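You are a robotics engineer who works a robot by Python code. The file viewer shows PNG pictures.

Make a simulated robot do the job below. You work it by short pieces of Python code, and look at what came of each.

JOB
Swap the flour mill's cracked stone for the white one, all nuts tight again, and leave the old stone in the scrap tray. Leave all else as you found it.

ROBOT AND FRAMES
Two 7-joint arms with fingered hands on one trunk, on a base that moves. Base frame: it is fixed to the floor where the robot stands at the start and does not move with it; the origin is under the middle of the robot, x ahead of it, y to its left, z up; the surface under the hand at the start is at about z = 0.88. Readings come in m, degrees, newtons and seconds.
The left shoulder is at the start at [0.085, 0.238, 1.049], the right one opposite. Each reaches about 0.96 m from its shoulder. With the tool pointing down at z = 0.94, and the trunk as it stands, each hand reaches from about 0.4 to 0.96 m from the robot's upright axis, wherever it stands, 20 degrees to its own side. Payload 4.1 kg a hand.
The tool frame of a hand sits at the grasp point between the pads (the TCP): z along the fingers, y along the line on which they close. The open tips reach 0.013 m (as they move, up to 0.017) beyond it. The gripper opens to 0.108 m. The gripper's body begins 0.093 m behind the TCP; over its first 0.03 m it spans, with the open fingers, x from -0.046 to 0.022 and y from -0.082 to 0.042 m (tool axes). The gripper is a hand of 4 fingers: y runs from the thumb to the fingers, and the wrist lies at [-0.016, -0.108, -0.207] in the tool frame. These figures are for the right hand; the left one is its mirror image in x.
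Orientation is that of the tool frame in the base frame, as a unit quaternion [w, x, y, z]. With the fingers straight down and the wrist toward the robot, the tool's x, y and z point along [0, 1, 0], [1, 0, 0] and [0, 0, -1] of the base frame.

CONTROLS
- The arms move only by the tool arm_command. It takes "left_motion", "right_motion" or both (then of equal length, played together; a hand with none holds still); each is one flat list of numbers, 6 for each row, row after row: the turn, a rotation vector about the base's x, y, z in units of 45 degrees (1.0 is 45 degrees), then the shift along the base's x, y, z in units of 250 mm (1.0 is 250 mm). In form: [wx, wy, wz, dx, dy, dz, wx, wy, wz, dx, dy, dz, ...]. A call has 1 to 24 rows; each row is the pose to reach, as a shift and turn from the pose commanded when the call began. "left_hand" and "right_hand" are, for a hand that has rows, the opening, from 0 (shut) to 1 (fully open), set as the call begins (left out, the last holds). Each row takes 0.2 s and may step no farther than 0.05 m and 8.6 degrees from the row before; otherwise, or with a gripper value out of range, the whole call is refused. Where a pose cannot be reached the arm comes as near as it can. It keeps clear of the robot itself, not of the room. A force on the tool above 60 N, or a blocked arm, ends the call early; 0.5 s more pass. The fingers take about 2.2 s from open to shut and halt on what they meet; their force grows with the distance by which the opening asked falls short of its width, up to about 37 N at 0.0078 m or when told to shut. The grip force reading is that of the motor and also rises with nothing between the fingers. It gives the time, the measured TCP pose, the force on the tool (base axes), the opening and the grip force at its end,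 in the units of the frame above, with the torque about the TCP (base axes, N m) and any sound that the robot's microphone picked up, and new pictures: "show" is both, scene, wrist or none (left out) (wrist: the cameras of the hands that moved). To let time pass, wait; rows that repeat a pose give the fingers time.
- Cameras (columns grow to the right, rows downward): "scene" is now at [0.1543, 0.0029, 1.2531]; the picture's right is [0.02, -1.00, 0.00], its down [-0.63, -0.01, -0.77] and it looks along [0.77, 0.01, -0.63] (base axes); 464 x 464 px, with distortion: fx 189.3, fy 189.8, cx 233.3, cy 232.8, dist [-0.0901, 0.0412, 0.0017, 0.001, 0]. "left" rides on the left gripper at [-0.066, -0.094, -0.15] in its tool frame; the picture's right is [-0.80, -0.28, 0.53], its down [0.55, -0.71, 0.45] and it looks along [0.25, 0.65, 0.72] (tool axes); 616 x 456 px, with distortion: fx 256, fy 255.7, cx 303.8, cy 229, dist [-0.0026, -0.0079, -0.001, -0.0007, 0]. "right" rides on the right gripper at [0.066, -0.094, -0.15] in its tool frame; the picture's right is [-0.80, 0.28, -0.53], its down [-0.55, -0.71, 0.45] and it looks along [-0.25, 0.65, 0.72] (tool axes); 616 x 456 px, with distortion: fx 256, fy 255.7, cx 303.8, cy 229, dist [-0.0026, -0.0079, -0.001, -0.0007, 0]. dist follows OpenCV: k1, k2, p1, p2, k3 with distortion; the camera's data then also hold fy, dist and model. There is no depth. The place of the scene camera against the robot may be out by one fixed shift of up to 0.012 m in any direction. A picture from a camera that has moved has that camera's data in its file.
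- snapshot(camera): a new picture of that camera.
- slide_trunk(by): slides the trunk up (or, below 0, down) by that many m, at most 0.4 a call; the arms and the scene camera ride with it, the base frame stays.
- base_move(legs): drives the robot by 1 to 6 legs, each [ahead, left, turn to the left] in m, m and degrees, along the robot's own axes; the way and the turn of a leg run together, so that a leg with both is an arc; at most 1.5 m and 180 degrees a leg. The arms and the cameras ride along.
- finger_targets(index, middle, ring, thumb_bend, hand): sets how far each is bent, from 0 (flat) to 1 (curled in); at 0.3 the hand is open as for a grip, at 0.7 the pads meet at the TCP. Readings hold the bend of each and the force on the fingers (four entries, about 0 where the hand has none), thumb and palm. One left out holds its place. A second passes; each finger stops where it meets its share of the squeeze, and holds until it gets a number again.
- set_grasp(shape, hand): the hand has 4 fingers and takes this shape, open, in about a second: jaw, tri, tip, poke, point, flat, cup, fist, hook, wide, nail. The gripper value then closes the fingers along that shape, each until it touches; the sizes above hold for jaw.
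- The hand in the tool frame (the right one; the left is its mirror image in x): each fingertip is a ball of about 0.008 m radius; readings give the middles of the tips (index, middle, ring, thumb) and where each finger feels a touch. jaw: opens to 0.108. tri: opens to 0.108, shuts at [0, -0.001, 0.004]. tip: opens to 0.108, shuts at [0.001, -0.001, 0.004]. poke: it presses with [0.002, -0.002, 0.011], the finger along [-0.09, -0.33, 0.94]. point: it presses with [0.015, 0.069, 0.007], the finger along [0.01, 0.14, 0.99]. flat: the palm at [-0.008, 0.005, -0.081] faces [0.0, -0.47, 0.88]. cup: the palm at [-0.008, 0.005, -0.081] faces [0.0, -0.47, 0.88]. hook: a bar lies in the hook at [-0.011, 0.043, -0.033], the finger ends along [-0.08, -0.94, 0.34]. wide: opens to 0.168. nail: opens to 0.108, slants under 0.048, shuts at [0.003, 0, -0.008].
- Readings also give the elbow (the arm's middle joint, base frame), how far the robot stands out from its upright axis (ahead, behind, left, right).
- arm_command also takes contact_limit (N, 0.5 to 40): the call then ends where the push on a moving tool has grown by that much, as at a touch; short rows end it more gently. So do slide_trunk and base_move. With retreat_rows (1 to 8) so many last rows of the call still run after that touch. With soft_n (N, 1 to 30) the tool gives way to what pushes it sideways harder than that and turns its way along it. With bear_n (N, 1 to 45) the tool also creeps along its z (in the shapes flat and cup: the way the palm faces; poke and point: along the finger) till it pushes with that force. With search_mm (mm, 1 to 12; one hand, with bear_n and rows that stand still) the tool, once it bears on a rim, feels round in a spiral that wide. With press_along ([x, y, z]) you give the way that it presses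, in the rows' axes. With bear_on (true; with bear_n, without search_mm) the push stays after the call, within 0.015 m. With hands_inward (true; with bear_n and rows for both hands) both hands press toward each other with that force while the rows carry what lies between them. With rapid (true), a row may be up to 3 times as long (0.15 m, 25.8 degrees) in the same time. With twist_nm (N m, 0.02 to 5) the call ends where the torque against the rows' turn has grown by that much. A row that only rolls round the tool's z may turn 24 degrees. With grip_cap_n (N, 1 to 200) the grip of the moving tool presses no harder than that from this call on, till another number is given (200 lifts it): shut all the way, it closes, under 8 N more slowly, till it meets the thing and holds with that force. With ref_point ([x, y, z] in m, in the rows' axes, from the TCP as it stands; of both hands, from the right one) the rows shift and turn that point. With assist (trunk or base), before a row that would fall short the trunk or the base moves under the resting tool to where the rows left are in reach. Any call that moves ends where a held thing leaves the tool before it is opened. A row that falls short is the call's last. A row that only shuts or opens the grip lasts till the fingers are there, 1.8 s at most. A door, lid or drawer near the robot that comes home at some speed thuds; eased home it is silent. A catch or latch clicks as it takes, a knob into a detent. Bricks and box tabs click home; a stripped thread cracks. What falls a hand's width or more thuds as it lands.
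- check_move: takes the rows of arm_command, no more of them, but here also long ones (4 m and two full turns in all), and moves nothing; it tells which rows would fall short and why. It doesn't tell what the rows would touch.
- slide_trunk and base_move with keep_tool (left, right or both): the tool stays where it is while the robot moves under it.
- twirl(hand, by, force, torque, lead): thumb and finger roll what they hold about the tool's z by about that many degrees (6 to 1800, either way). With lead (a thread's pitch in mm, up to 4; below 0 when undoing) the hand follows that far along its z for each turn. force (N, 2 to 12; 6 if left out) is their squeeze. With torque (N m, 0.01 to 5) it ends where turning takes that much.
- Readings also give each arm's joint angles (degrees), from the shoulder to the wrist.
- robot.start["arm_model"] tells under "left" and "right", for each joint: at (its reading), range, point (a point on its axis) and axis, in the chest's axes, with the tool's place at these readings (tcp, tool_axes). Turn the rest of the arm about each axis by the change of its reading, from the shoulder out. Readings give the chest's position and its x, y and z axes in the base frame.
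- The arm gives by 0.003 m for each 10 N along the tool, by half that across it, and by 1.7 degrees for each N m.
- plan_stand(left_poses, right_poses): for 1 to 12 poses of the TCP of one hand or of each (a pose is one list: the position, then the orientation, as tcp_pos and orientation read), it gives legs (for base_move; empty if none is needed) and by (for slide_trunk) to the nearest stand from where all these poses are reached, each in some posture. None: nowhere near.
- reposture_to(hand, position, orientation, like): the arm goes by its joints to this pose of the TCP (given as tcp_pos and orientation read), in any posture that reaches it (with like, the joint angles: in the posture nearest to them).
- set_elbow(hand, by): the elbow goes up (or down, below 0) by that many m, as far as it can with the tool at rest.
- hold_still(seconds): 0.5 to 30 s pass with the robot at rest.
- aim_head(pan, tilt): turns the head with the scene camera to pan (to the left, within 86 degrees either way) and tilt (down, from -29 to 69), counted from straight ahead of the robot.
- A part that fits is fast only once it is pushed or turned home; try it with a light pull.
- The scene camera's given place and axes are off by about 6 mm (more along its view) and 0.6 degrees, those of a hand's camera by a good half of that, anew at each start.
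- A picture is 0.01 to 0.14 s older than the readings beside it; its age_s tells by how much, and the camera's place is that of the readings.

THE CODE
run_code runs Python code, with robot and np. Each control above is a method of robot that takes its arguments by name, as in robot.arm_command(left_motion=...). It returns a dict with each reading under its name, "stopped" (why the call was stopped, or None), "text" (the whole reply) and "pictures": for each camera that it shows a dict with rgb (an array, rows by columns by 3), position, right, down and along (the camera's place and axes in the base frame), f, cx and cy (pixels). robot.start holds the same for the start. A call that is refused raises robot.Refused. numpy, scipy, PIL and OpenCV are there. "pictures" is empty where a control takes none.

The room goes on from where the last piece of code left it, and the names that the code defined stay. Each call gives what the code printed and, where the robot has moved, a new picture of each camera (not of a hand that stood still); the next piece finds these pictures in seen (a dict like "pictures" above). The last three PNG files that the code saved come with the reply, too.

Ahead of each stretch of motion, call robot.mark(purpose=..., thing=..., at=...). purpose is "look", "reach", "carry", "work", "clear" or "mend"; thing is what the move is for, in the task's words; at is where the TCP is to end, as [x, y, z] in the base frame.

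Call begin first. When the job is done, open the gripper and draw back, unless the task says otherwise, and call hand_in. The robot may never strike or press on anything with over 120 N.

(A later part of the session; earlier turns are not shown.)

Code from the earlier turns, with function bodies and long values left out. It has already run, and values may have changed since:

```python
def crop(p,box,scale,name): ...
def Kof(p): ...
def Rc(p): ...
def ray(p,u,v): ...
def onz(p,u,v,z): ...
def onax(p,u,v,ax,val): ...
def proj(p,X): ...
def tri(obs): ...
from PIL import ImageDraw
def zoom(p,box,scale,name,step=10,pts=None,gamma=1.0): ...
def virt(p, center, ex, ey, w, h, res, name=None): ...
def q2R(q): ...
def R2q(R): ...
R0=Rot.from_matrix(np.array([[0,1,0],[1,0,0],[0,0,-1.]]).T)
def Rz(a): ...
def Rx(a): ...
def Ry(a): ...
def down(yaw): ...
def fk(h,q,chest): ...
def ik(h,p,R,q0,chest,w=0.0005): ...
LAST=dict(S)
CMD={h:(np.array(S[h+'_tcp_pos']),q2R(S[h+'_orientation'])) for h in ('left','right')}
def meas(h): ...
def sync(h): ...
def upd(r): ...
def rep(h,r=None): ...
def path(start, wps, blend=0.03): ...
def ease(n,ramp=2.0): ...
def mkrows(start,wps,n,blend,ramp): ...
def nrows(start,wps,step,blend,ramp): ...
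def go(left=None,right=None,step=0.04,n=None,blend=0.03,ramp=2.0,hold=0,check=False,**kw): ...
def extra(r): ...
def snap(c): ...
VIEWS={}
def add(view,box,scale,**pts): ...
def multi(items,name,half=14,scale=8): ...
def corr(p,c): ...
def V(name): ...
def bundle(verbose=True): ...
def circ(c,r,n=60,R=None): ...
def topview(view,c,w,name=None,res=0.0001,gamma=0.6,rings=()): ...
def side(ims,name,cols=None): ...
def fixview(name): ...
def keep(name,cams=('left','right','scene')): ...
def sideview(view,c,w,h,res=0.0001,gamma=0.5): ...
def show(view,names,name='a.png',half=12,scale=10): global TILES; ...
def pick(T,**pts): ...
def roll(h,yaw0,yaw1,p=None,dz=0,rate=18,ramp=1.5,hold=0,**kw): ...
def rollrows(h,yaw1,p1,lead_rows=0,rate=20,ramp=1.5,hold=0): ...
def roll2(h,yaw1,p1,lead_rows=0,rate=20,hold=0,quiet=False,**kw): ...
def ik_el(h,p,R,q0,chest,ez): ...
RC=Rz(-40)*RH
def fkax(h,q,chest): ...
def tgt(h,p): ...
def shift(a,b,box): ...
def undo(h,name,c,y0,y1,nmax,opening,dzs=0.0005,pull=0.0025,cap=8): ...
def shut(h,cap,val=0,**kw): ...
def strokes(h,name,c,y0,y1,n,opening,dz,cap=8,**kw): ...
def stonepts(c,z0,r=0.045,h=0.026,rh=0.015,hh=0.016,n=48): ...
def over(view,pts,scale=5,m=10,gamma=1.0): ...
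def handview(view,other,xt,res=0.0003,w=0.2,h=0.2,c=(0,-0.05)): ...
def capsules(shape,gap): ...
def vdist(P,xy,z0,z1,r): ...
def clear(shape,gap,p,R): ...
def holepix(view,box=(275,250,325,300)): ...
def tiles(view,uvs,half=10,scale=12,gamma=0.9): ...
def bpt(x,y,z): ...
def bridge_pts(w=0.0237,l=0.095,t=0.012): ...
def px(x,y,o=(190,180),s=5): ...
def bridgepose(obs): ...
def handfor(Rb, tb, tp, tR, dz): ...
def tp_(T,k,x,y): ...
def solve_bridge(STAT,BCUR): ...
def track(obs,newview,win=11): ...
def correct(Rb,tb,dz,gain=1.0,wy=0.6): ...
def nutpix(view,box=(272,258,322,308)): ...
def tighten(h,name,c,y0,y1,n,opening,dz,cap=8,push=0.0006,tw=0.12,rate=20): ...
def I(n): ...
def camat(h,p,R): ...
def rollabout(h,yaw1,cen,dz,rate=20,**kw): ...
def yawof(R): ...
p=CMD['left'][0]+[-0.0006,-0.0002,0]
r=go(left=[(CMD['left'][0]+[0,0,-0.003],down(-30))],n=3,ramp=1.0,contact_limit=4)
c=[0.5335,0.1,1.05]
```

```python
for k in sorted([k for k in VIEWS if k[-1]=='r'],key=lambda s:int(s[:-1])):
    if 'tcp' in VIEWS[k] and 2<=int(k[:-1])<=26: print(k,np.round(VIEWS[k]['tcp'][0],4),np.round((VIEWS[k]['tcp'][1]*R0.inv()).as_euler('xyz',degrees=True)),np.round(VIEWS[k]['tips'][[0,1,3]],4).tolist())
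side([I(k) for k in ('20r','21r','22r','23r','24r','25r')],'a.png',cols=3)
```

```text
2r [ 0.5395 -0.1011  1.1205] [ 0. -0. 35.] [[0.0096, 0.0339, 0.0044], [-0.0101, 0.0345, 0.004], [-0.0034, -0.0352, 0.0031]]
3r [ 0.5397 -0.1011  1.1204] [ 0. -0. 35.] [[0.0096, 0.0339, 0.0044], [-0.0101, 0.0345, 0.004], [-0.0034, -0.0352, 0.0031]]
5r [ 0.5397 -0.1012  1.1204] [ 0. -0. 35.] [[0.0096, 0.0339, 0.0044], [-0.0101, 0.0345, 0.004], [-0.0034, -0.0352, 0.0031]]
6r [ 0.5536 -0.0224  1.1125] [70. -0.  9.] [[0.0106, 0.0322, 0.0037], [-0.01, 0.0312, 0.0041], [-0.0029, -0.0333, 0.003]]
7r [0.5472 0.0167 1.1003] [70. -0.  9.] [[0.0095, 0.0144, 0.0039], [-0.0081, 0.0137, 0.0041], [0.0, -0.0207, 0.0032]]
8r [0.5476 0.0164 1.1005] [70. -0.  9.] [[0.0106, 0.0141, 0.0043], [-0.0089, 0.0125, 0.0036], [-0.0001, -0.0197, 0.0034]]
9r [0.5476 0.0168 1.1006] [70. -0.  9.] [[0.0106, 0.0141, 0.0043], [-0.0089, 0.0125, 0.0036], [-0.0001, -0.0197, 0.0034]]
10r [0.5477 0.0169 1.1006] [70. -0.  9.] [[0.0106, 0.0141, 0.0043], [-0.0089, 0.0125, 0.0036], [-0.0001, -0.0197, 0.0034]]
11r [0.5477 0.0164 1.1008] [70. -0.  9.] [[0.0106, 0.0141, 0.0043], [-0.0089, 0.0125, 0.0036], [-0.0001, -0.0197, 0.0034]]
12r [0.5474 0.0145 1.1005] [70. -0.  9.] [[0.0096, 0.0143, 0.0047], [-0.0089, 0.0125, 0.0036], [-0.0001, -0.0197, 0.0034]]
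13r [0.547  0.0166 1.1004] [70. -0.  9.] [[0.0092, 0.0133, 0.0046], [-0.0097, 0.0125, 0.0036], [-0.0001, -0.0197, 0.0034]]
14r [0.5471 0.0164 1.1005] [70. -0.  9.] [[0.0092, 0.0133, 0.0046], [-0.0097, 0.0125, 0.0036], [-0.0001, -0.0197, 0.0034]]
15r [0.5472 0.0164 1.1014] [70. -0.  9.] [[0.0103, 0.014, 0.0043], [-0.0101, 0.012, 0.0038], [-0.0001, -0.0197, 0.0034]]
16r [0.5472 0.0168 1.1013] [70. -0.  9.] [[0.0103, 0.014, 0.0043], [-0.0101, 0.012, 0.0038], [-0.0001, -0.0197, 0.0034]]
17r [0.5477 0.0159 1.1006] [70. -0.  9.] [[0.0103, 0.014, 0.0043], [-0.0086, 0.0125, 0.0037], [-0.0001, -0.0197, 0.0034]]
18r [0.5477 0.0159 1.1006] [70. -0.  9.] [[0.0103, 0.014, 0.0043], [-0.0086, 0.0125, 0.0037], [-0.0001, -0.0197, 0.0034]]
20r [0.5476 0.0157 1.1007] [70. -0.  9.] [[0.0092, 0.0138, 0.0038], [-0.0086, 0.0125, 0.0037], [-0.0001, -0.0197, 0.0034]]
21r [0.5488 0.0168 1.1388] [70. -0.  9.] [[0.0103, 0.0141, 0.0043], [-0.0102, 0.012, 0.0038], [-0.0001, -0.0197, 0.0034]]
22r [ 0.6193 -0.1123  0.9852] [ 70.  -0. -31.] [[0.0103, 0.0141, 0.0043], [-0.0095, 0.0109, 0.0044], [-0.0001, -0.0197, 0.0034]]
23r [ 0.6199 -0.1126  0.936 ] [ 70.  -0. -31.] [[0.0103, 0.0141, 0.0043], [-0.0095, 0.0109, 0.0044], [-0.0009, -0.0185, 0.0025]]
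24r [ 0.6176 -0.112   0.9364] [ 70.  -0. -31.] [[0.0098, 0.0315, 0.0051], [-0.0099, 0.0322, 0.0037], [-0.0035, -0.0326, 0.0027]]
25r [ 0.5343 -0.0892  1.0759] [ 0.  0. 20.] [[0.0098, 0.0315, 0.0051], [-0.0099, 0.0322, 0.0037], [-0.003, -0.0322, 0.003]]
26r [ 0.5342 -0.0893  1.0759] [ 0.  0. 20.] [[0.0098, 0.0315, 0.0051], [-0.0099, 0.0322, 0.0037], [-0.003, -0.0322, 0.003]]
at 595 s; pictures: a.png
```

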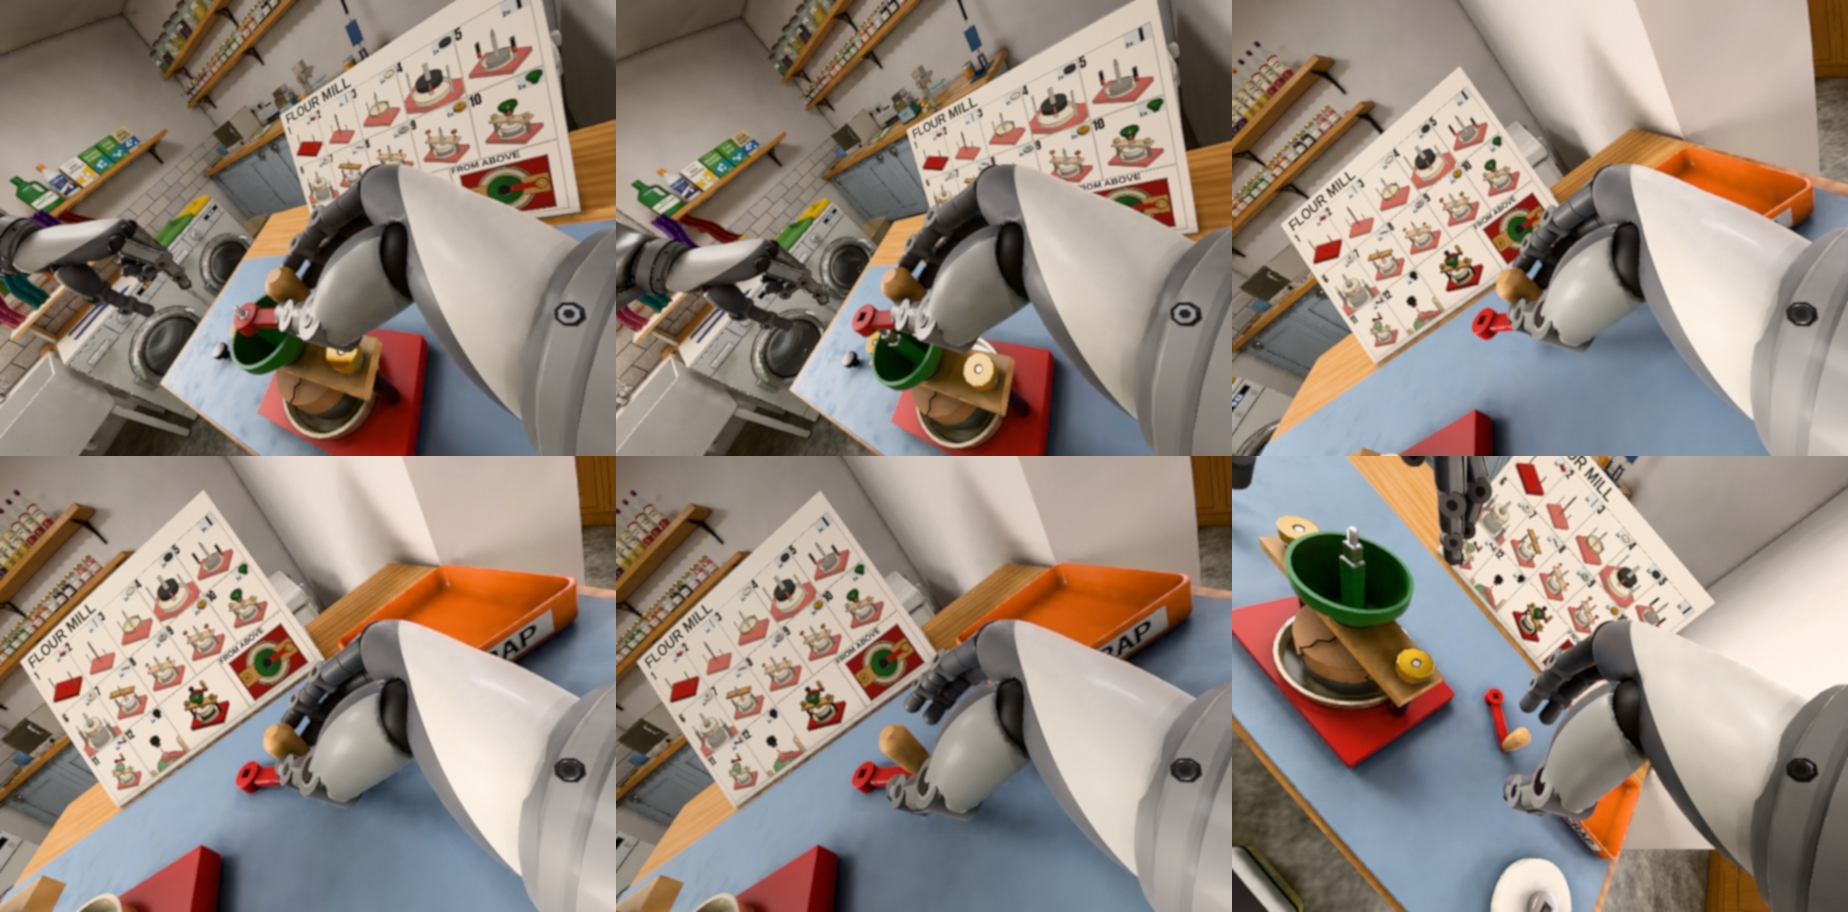

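```python
side([topview(k,[0.64,-0.08,0.905],0.16,res=0.0003) for k in ('25r','108r','108l')],'a.png')
KN=np.array([0.5175,0.3668,0.914])
pl=CMD['left'][0]
wl=[(pl+[0,0,0.07],down(-30),0.02),(np.array([0.525,0.27,1.10]),down(-36),0.08),(KN+[0,0,0.07],down(-40),0.03),(KN+[0,0,0.035],down(-40))]
PC=np.array([0.6185,-0.1122,0.936])
pre=PC-RC.apply([0,0,0.035])+[0,0,0.012]
wr=[(np.array([0.56,-0.135,1.02]),Rz(-18)*Rx(52)*R0,0.04),(pre,RC)]
print(pre)
r=go(left=wl,right=wr,check=True)
r=go(right=wr+[(PC,RC)],check=True)
```

```text
[ 0.6016 -0.1404  0.96  ]
13 rows: every row is in reach
left fingertips at the last pose, as now bent (base frame): [[0.546, 0.33, 0.945], [0.559, 0.345, 0.946], [0.531, 0.391, 1.021], [0.486, 0.4, 0.946]]
right fingertips at the last pose, as now bent (base frame): [[0.628, -0.153, 0.959], [0.571, -0.183, 0.969], [0.56, -0.193, 0.956], [0.575, -0.123, 0.957]]
10 rows: every row is in reach
right fingertips at the last pose, as now bent (base frame): [[0.645, -0.125, 0.935], [0.588, -0.155, 0.945], [0.577, -0.165, 0.932], [0.592, -0.095, 0.933]]
at 595 s; pictures: scene, a.png
```

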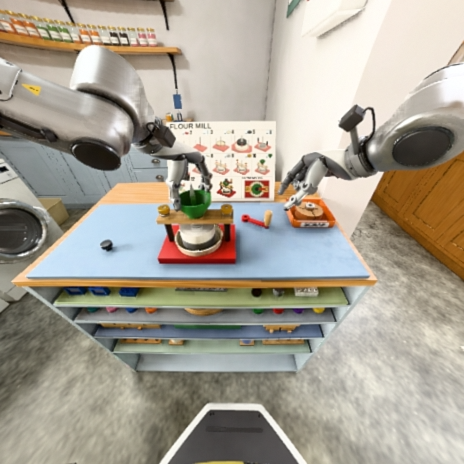

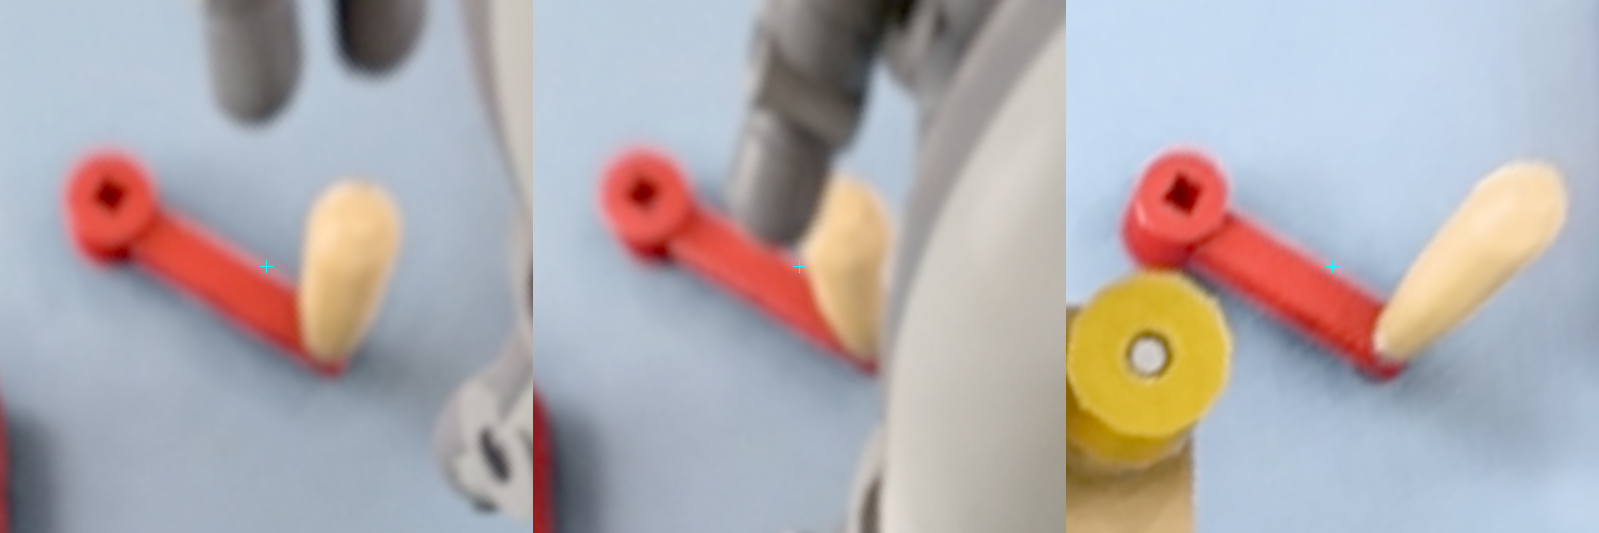

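```python
im=topview('108l',[0.62,-0.2,0.92],0.36,res=0.0005)
d=ImageDraw.Draw(im)
for P,col in ((pre,(255,0,0)),(PC,(0,0,255))):
    for q in ([0,0,0],[0,0.035,0],[0,0.06,-0.04],[-0.03,0.05,-0.09],[-0.04,0.044,-0.14],[-0.016,-0.108,-0.207],[0,-0.035,0]):
        X=P+RC.apply(q); u=im.width/2-(X[1]+0.2)/0.0005; v=im.height/2-(X[0]-0.62)/0.0005
        d.ellipse([u-4,v-4,u+4,v+4],fill=col); d.text((u+5,v),'%.3f'%X[2],fill=col)
im.save('a.png')
```

```text
at 595 s; pictures: a.png
```

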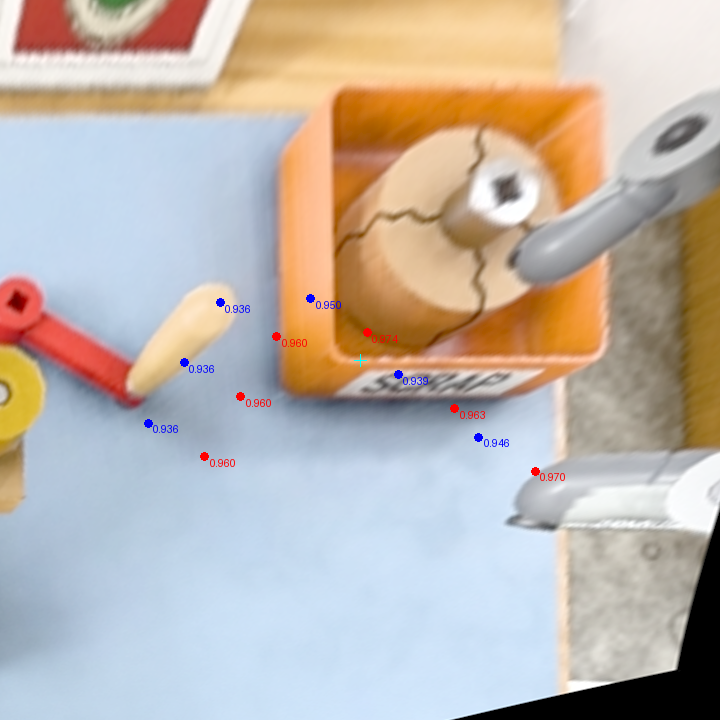

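```python
robot.mark(purpose='clear',thing='hopper',at=list(pl+[0,0,0.07]))
r=upd(robot.arm_command(left_motion=[0.]*6,left_hand=0.95)); rep('left')
robot.mark(purpose='reach',thing='crank',at=list(PC))
r=upd(robot.set_grasp(shape='tri',hand='right'))
pre=PC-RC.apply([0,0,0.035])+[0,0,0.018]
wr=[(np.array([0.56,-0.135,1.02]),Rz(-18)*Rx(52)*R0,0.04),(pre,RC)]
r=go(left=wl,right=wr,right_hand=0.47,step=0.033)
keep('109'); print(LAST['right_elbow'],LAST['right_joint angles'],LAST['left_joint angles'])
side([I('109l'),I('109r')],'a.png')
```

```text
left t 596.1 p [0.534  0.1004 1.0476] rpy [  0.3   0.3 -30.3] F [0.3, -0.1, -0.1] T [-0.01, 0.04, -0.02] gap 0.1037 gf 0.0 ff [0.0, 0.0, 0.0, 0.0, 0.0, 0.0] stop None
left t 601.1 p [0.5169 0.3666 0.9486] rpy [  0.   -0.3 -39.7] F [-0.1, -1.0, 0.1] T [-0.01, -0.01, -0.01] gap 0.1044 gf 0.0 ff [0.0, 0.0, 0.0, 0.1, 0.1, 0.0] stop None
right t 601.1 p [ 0.601  -0.1407  0.968 ] rpy [ 70.1   0.2 -31. ] F [0.2, -0.2, 0.4] T [0.01, -0.01, 0.0] gap 0.0506 gf 0.1 ff [0.0, 0.1, 0.0, 0.0, 0.1, 0.1] stop None
[0.2914, -0.5471, 1.1473] [85.7, 80.4, -80.7, 136.2, -161.0, 51.0, -10.3] [127.1, 105.2, -122.5, 129.7, 105.8, -44.1, 1.4]
at 601 s; pictures: scene, right, left, a.png
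```

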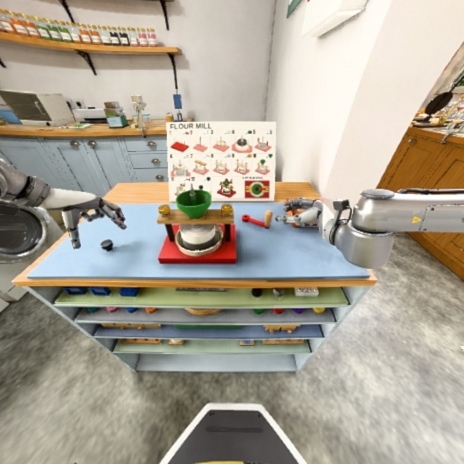

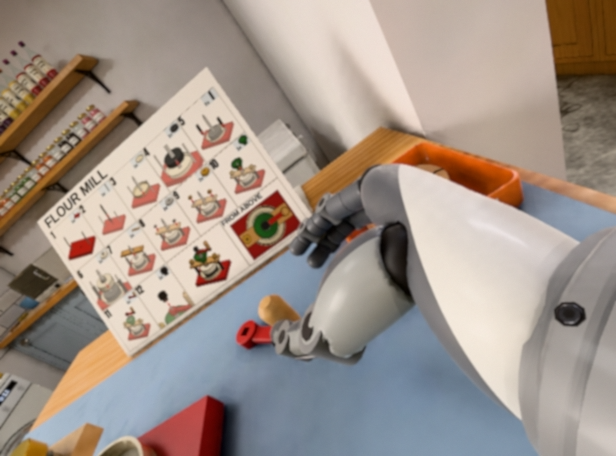

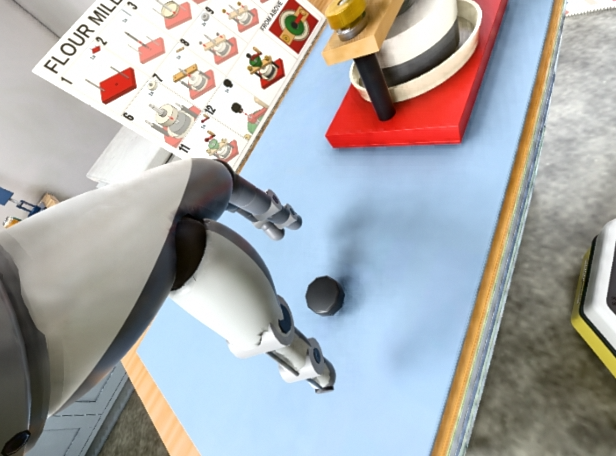

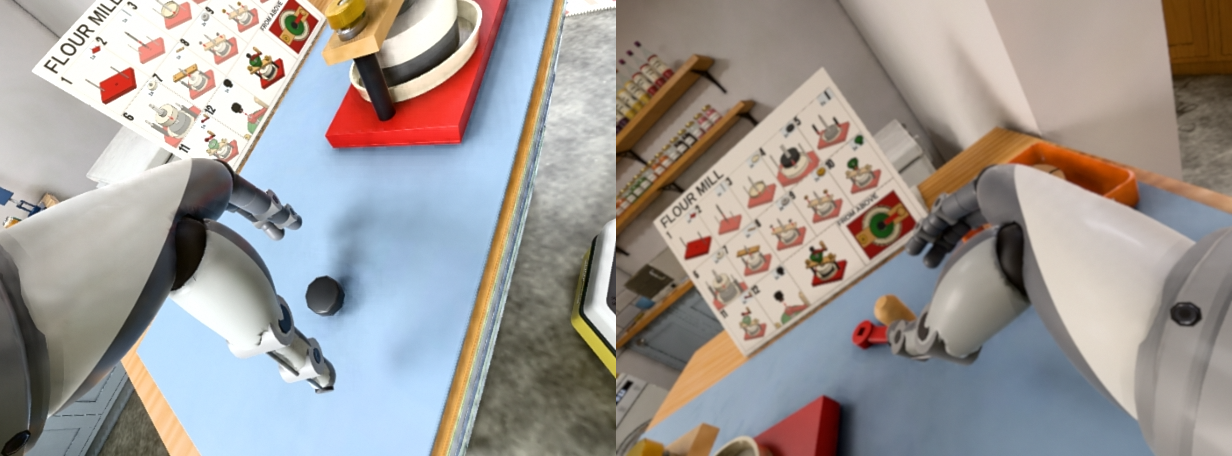

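```python
a=topview('109l',[0.5175,0.3668,0.917],0.05,rings=(0.015,))
c=[0.6195,-0.1105,0.925]
side([a]+[sideview(k,c,0.05,0.07) for k in ('109r','24r','108l','108r')],'a.png',cols=3)
```

```text
at 601 s; pictures: a.png
```

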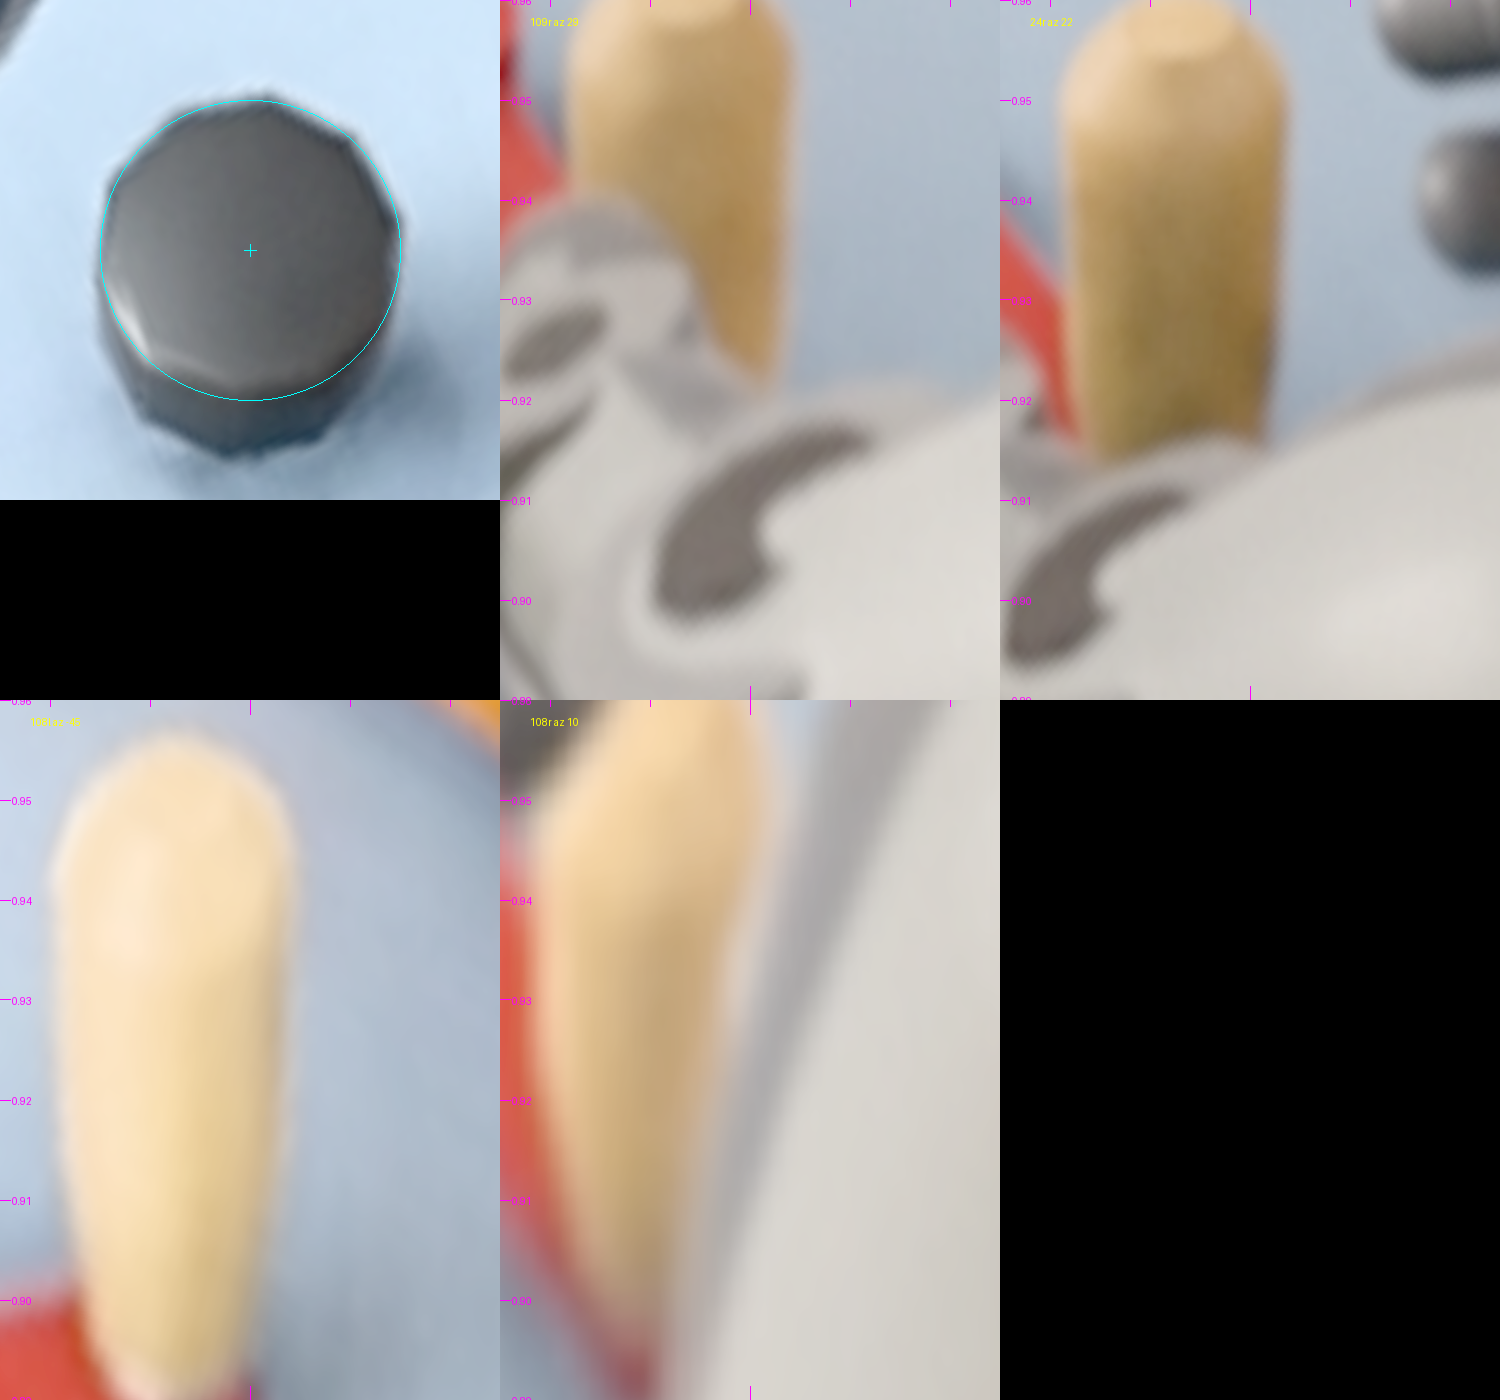

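```python
robot.mark(purpose='reach',thing='knob and crank',at=[0.6203,-0.1055,0.936])
r=upd(robot.set_grasp(shape='tip',hand='left'))
PC=np.array([0.6203,-0.1055,0.936]); KN=np.array([0.5172,0.3662,0.9142])
pr=tgt('right',PC); pk=tgt('left',KN)
r=go(left=[(pk,down(-40))],right=[(pr-[0.010,0.017,-0.004],RC,0.012),(pr,RC)],left_hand=0.45,step=0.01,contact_limit=5)
keep('110'); print(LAST['right_elbow'],LAST['right_fingertips'],LAST['left_fingertips'])
a=topview('110l',[0.5182,0.3666,0.917],0.07,rings=(0.015,))
side([a]+[sideview(k,[0.6215,-0.1016,0.935],0.07,0.07) for k in ('110r',)],'a.png',cols=3)
```

```text
left t 604.9 p [0.5177 0.3658 0.9145] rpy [  0.   -0.3 -39.7] F [0.7, -0.4, -0.2] T [0.01, 0.01, 0.01] gap 0.0479 gf 0.0 ff [0.1, 0.1, 0.0, 0.0, 0.1, 0.1] stop None
right t 604.9 p [ 0.6203 -0.1057  0.936 ] rpy [ 70.2   0.4 -31.4] F [-0.6, 1.2, -0.4] T [0.02, 0.03, -0.02] gap 0.0506 gf 0.0 ff [0.1, 0.0, 0.1, 0.1, 0.0, 0.0] stop None
[0.3373, -0.5308, 1.0945] [[0.0085, 0.0324, 0.0045], [-0.0095, 0.0319, 0.0041], [-0.0272, -0.0079, -0.0599], [-0.0026, -0.0334, 0.0026]] [[-0.0005, 0.0311, 0.0052], [0.009, -0.004, -0.0514], [0.0273, -0.0077, -0.0593], [0.003, -0.0329, 0.0035]]
at 605 s; pictures: scene, right, left
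```

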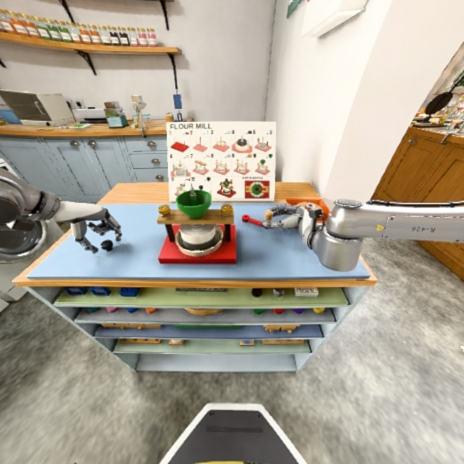

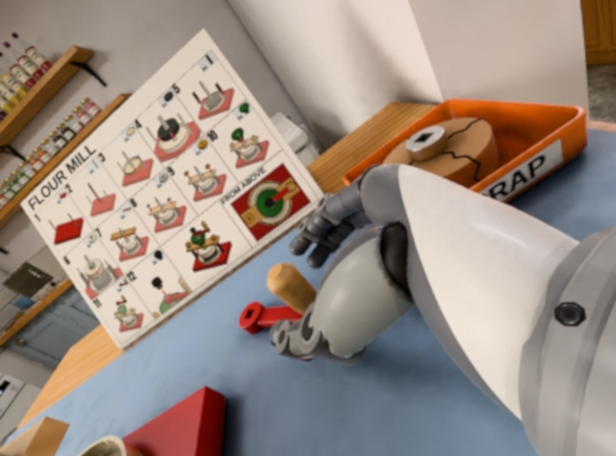

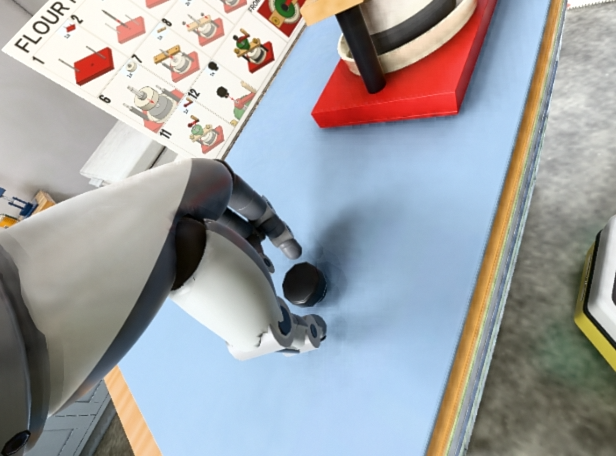

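```python
a=topview('110l',[0.5182,0.3666,0.917],0.07,rings=(0.015,))
b=sideview('110r',[0.6215,-0.1016,0.935],0.07,0.07)
side([a,b],'b.png',cols=2)
```

```text
at 605 s; pictures: b.png
```

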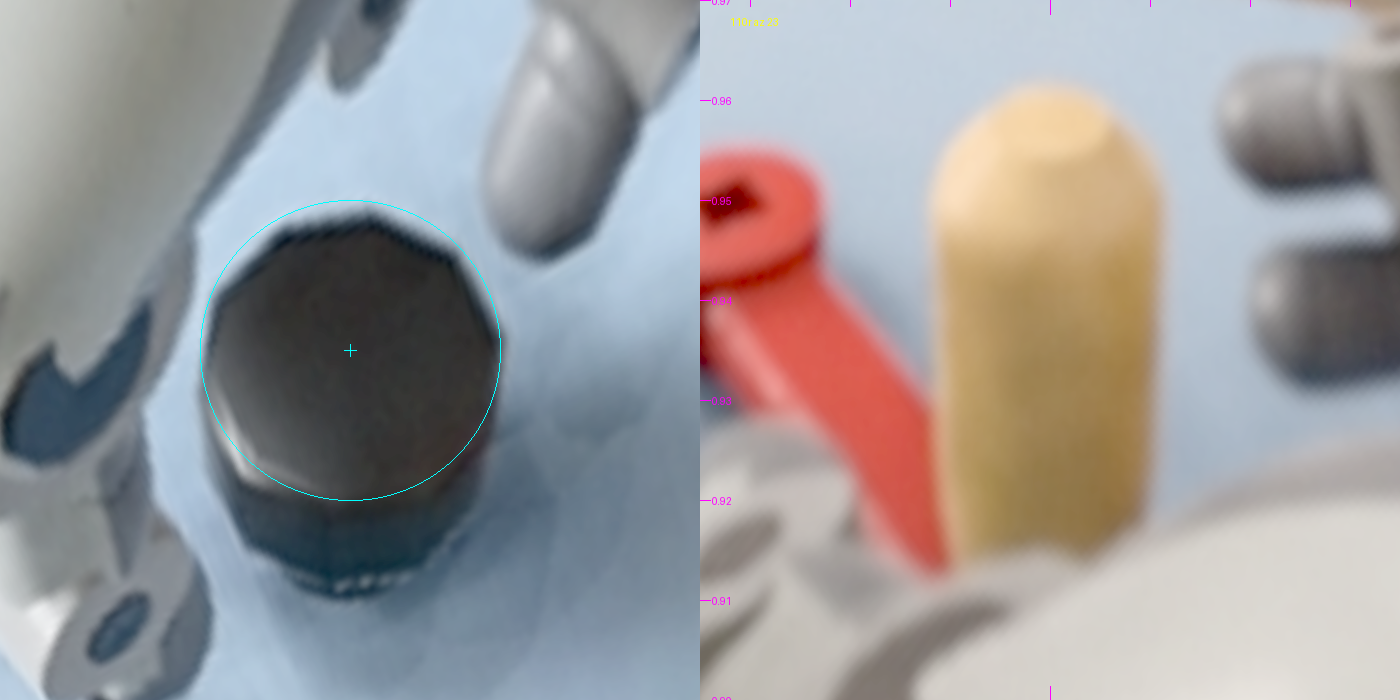

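```python
r=upd(robot.arm_command(left_motion=[0.]*6,right_motion=[0.]*6,left_hand=0,right_hand=0,grip_cap_n=12)); rep('left'); rep('right')
print(LAST['left_fingertips'],LAST.get('left_touch')); print(LAST['right_fingertips'],LAST.get('right_touch'))
keep('111')
a=topview('111l',[0.5182,0.3666,0.917],0.07,rings=(0.015,))
b=sideview('111r',[0.6215,-0.1016,0.935],0.07,0.07)
side([a,b],'c.png',cols=2)
```

```text
left t 607.0 p [0.5176 0.3668 0.9147] rpy [ -0.1  -0.3 -39.7] F [-0.1, -0.5, 0.1] T [-0.01, 0.04, 0.01] gap 0.0277 gf 12.0 ff [10.9, 0.1, 0.0, 0.0, 11.1, 0.0] stop None
right t 607.0 p [ 0.6203 -0.1057  0.9356] rpy [ 70.2   0.4 -31.4] F [-0.9, 0.2, 0.2] T [-0.01, 0.03, -0.03] gap 0.015 gf 12.0 ff [6.5, 5.4, 0.0, 0.0, 11.9, 0.0] stop None
[[-0.0009, 0.0179, 0.0047], [0.0089, -0.0043, -0.0605], [0.0268, -0.0059, -0.0687], [0.0006, -0.0247, 0.0031]] [[-0.0014, 0.0125, 0.0041], None, None, [0.001, -0.0178, 0.0026]]
[[0.0093, 0.0127, 0.0047], [-0.0095, 0.013, 0.0039], [-0.0267, -0.0072, -0.065], [-0.0007, -0.0201, 0.0029]] [[0.0094, 0.0069, 0.0041], [-0.0087, 0.0076, 0.0056], None, [0.0003, -0.0148, 0.0041]]
at 607 s; pictures: scene, right, left, c.png
```

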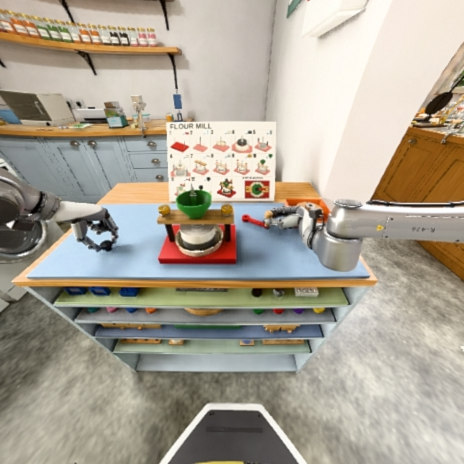

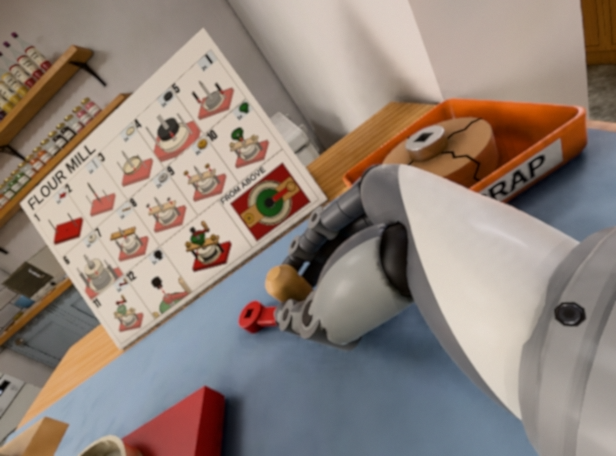

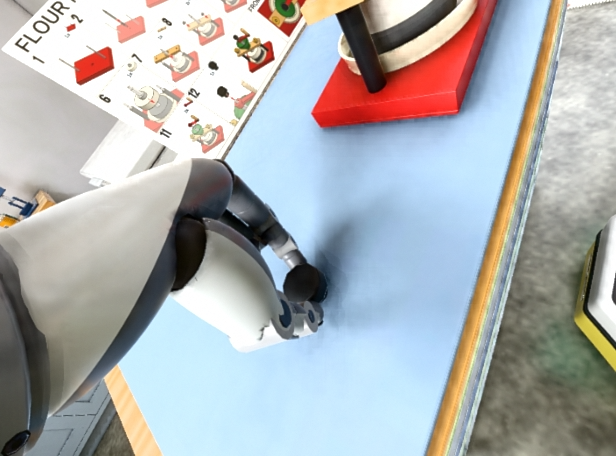

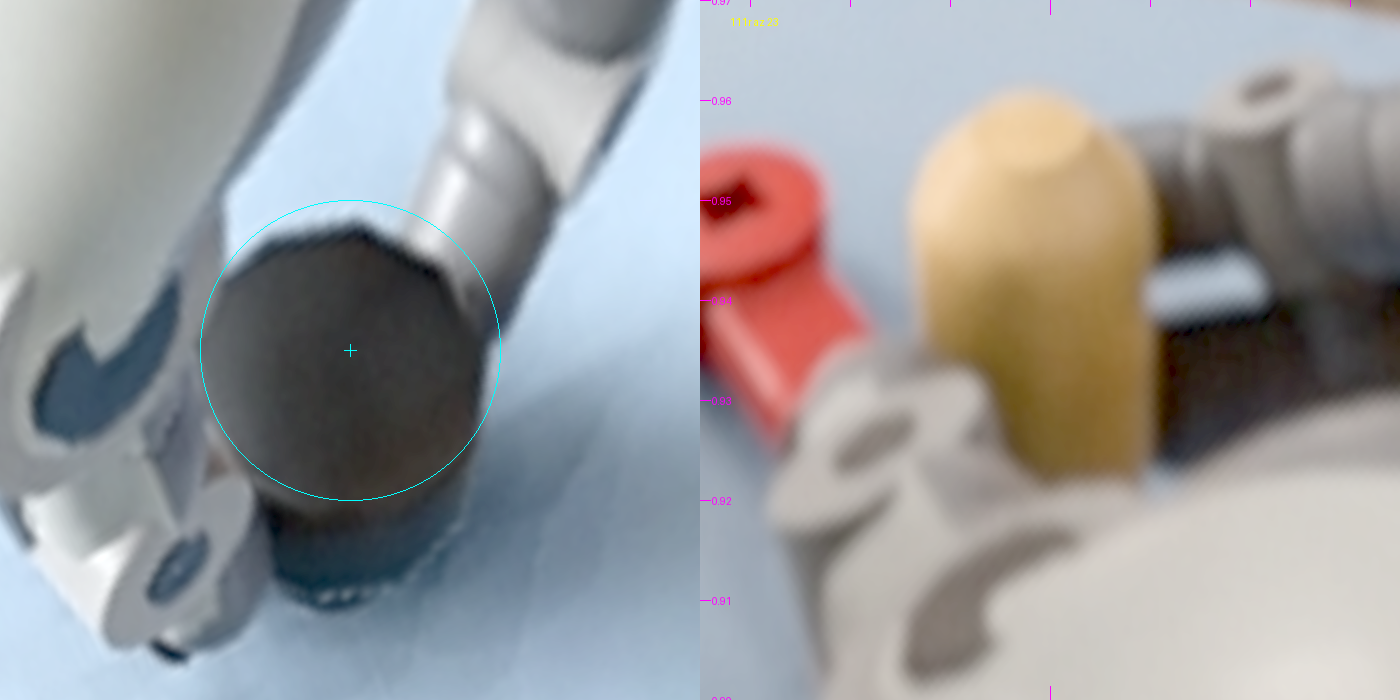

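```python
def sq(im,c,res,half,psi,col):
    d=ImageDraw.Draw(im);m=im.width/2
    P=[Rz(psi).apply([sx*half,sy*half,0])+np.r_[c,0] for sx,sy in ((1,1),(-1,1),(-1,-1),(1,-1),(1,1))]
    d.line([(m-p[1]/res,m-p[0]/res) for p in P],fill=col)
ims=[]
for k in ('108l','108r','106r','26l','25r','97l'):
    im=topview(k,[0.5335,0.1,1.058],0.04,res=0.00008,gamma=0.8); ims.append(im)
side(ims,'a.png',cols=3)
ims=[]
for k in ('111r','108l','25r'):
    im=topview(k,[0.6622,-0.033,0.9075],0.04,res=0.00008,gamma=0.8); ims.append(im)
side(ims,'b.png',cols=3)
```

```text
at 607 s; pictures: a.png, b.png
```

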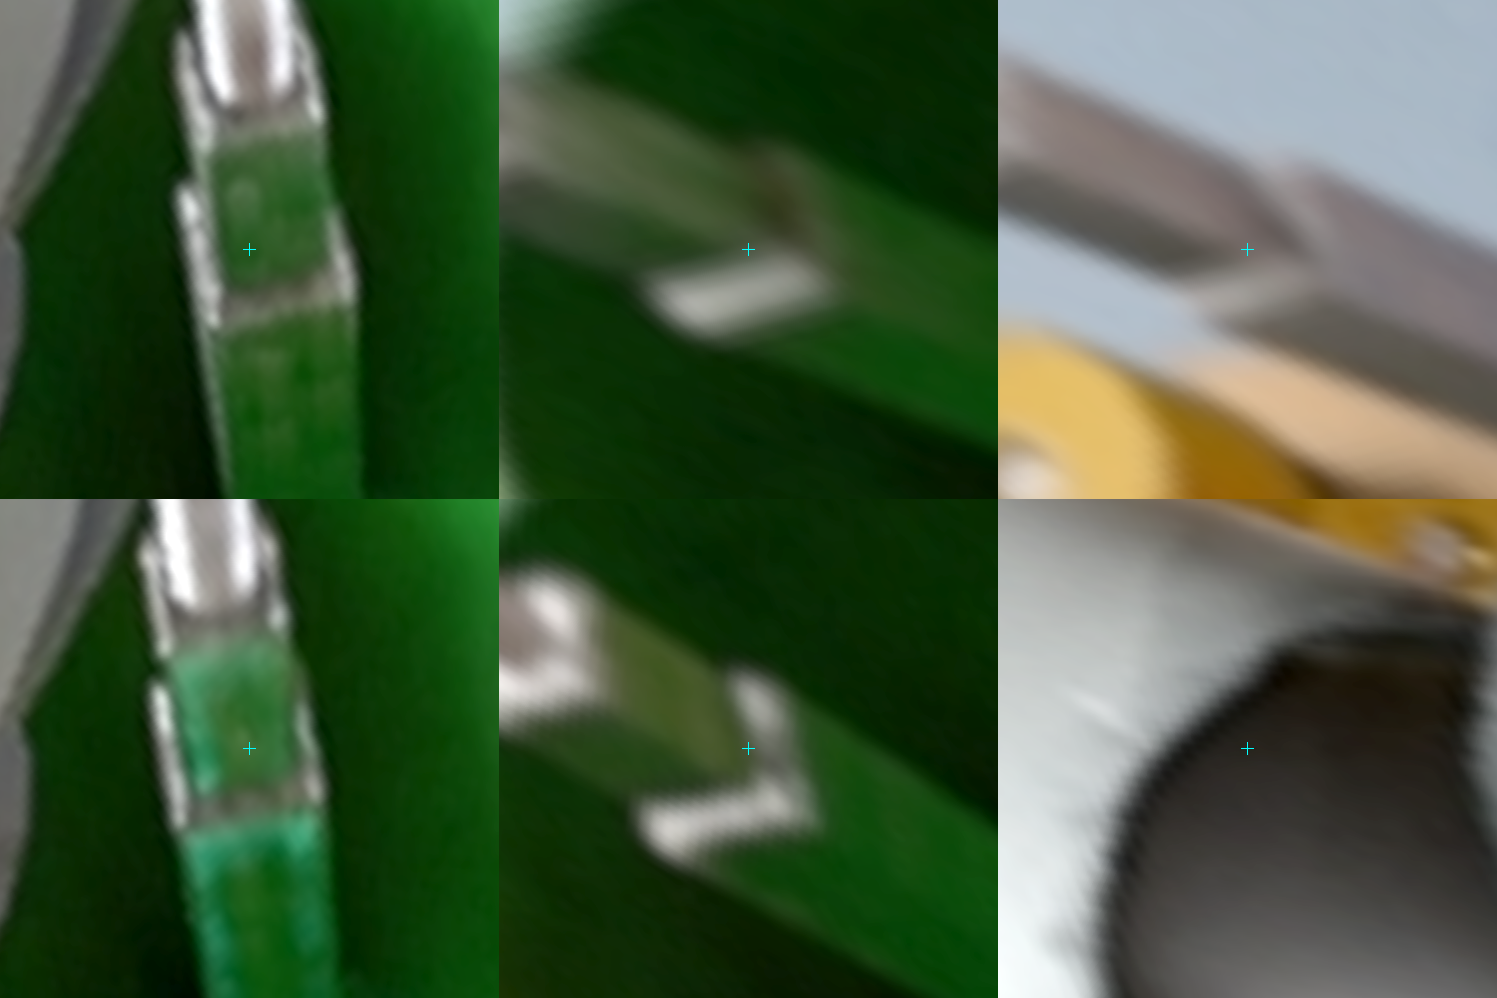

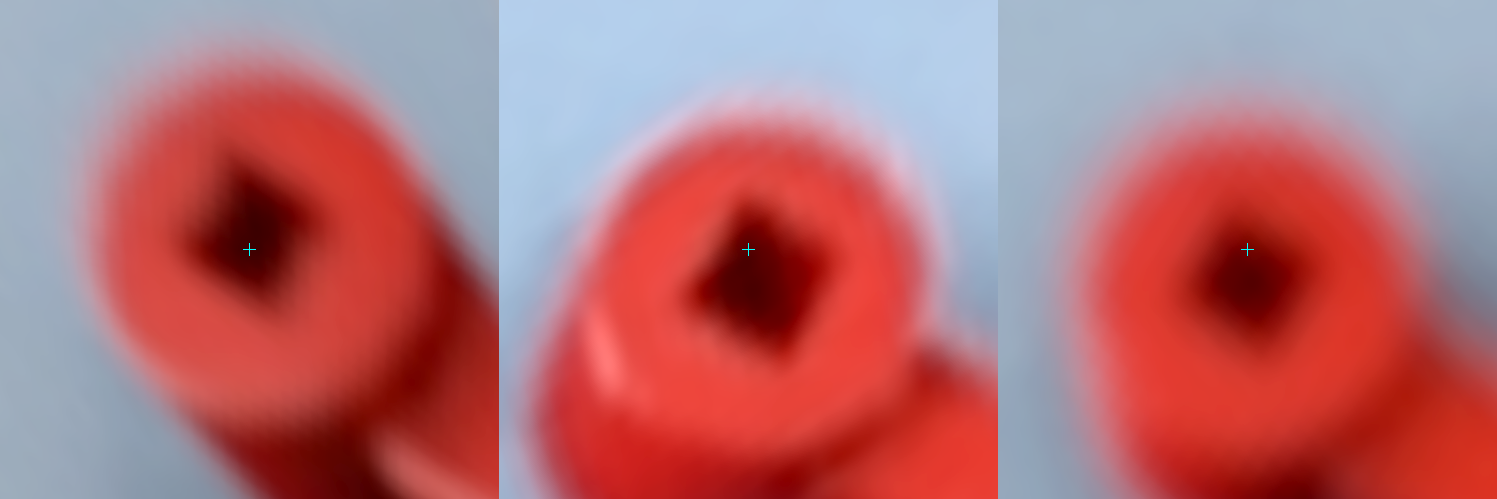

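```python
RT=Rz(13.4)*Rx(70)*R0
PT=np.array([0.5564,0.0207,1.147])
wr=[(CMD['right'][0]+[0,0,0.07],RC,0.04),(np.array([0.59,-0.06,1.14]),Rz(-10)*Rx(70)*R0,0.05),(PT,RT)]
LS=np.array([0.527,0.2515,1.11])
wl=[(CMD['left'][0]+[0,0,0.07],down(-40),0.05),(np.array([0.524,0.30,1.10]),down(-43),0.05),(LS,down(-45))]
r=go(left=wl,right=wr,check=True,step=0.025)
if 'fall short' not in r['text']:
    robot.mark(purpose='carry',thing='crank',at=[0.5564,0.0207,1.101])
    r=upd(robot.arm_command(right_motion=[0.]*6,right_hand=0,grip_cap_n=17)); rep('right')
    r=go(left=wl,right=wr,step=0.025)
    keep('112'); print(LAST['right_fingertips'],LAST.get('right_touch'),LAST['right_elbow'],LAST['left_fingertips'],LAST.get('left_touch'))
    c=[0.5335,0.0995,1.095]
    side([sideview(k,c,0.06,0.08) for k in ('112l','112r','112s')],'a.png',cols=3)
```

```text
16 rows: every row is in reach
left fingertips at the last pose, as now bent (base frame): [[0.539, 0.238, 1.107], [0.53, 0.261, 1.171], [0.542, 0.276, 1.18], [0.511, 0.269, 1.108]]
right fingertips at the last pose, as now bent (base frame): [[0.567, 0.031, 1.154], [0.568, 0.024, 1.138], [0.565, -0.05, 1.144], [0.535, 0.018, 1.146]]
right t 607.7 p [ 0.6204 -0.1059  0.9357] rpy [ 70.2   0.4 -31.4] F [0.4, 0.1, 0.0] T [-0.06, 0.01, -0.02] gap 0.013 gf 16.4 ff [9.7, 7.2, 0.1, 0.0, 17.0, 0.0] stop None
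left t 612.2 p [0.5266 0.2519 1.1102] rpy [ -0.4  -0.1 -44.8] F [0.1, -0.6, -0.3] T [-0.02, 0.01, 0.0] gap 0.0269 gf 12.0 ff [10.4, 0.0, 0.0, 0.0, 10.5, 0.1] stop None
right t 612.2 p [0.5552 0.02   1.1484] rpy [70.6  0.3 13.2] F [-0.6, 0.6, -1.3] T [0.01, 0.0, 0.03] gap 0.0135 gf 16.7 ff [9.9, 7.4, 0.0, 0.1, 17.0, 0.0] stop None
[[0.0088, 0.012, 0.0048], [-0.0095, 0.013, 0.0039], [-0.0289, -0.0049, -0.0714], [-0.0013, -0.0206, 0.0032]] [[0.0086, 0.0078, 0.0046], [-0.0091, 0.0089, 0.0053], None, [0.0003, -0.0154, 0.0043]] [0.3533, -0.4994, 1.149] [[-0.0009, 0.0179, 0.0047], [0.0084, -0.0033, -0.0626], [0.0277, -0.0048, -0.0706], [0.0006, -0.0247, 0.0031]] [[-0.0008, 0.0128, 0.004], None, None, [0.0021, -0.0182, 0.0033]]
at 612 s; pictures: scene, right, left, a.png
```

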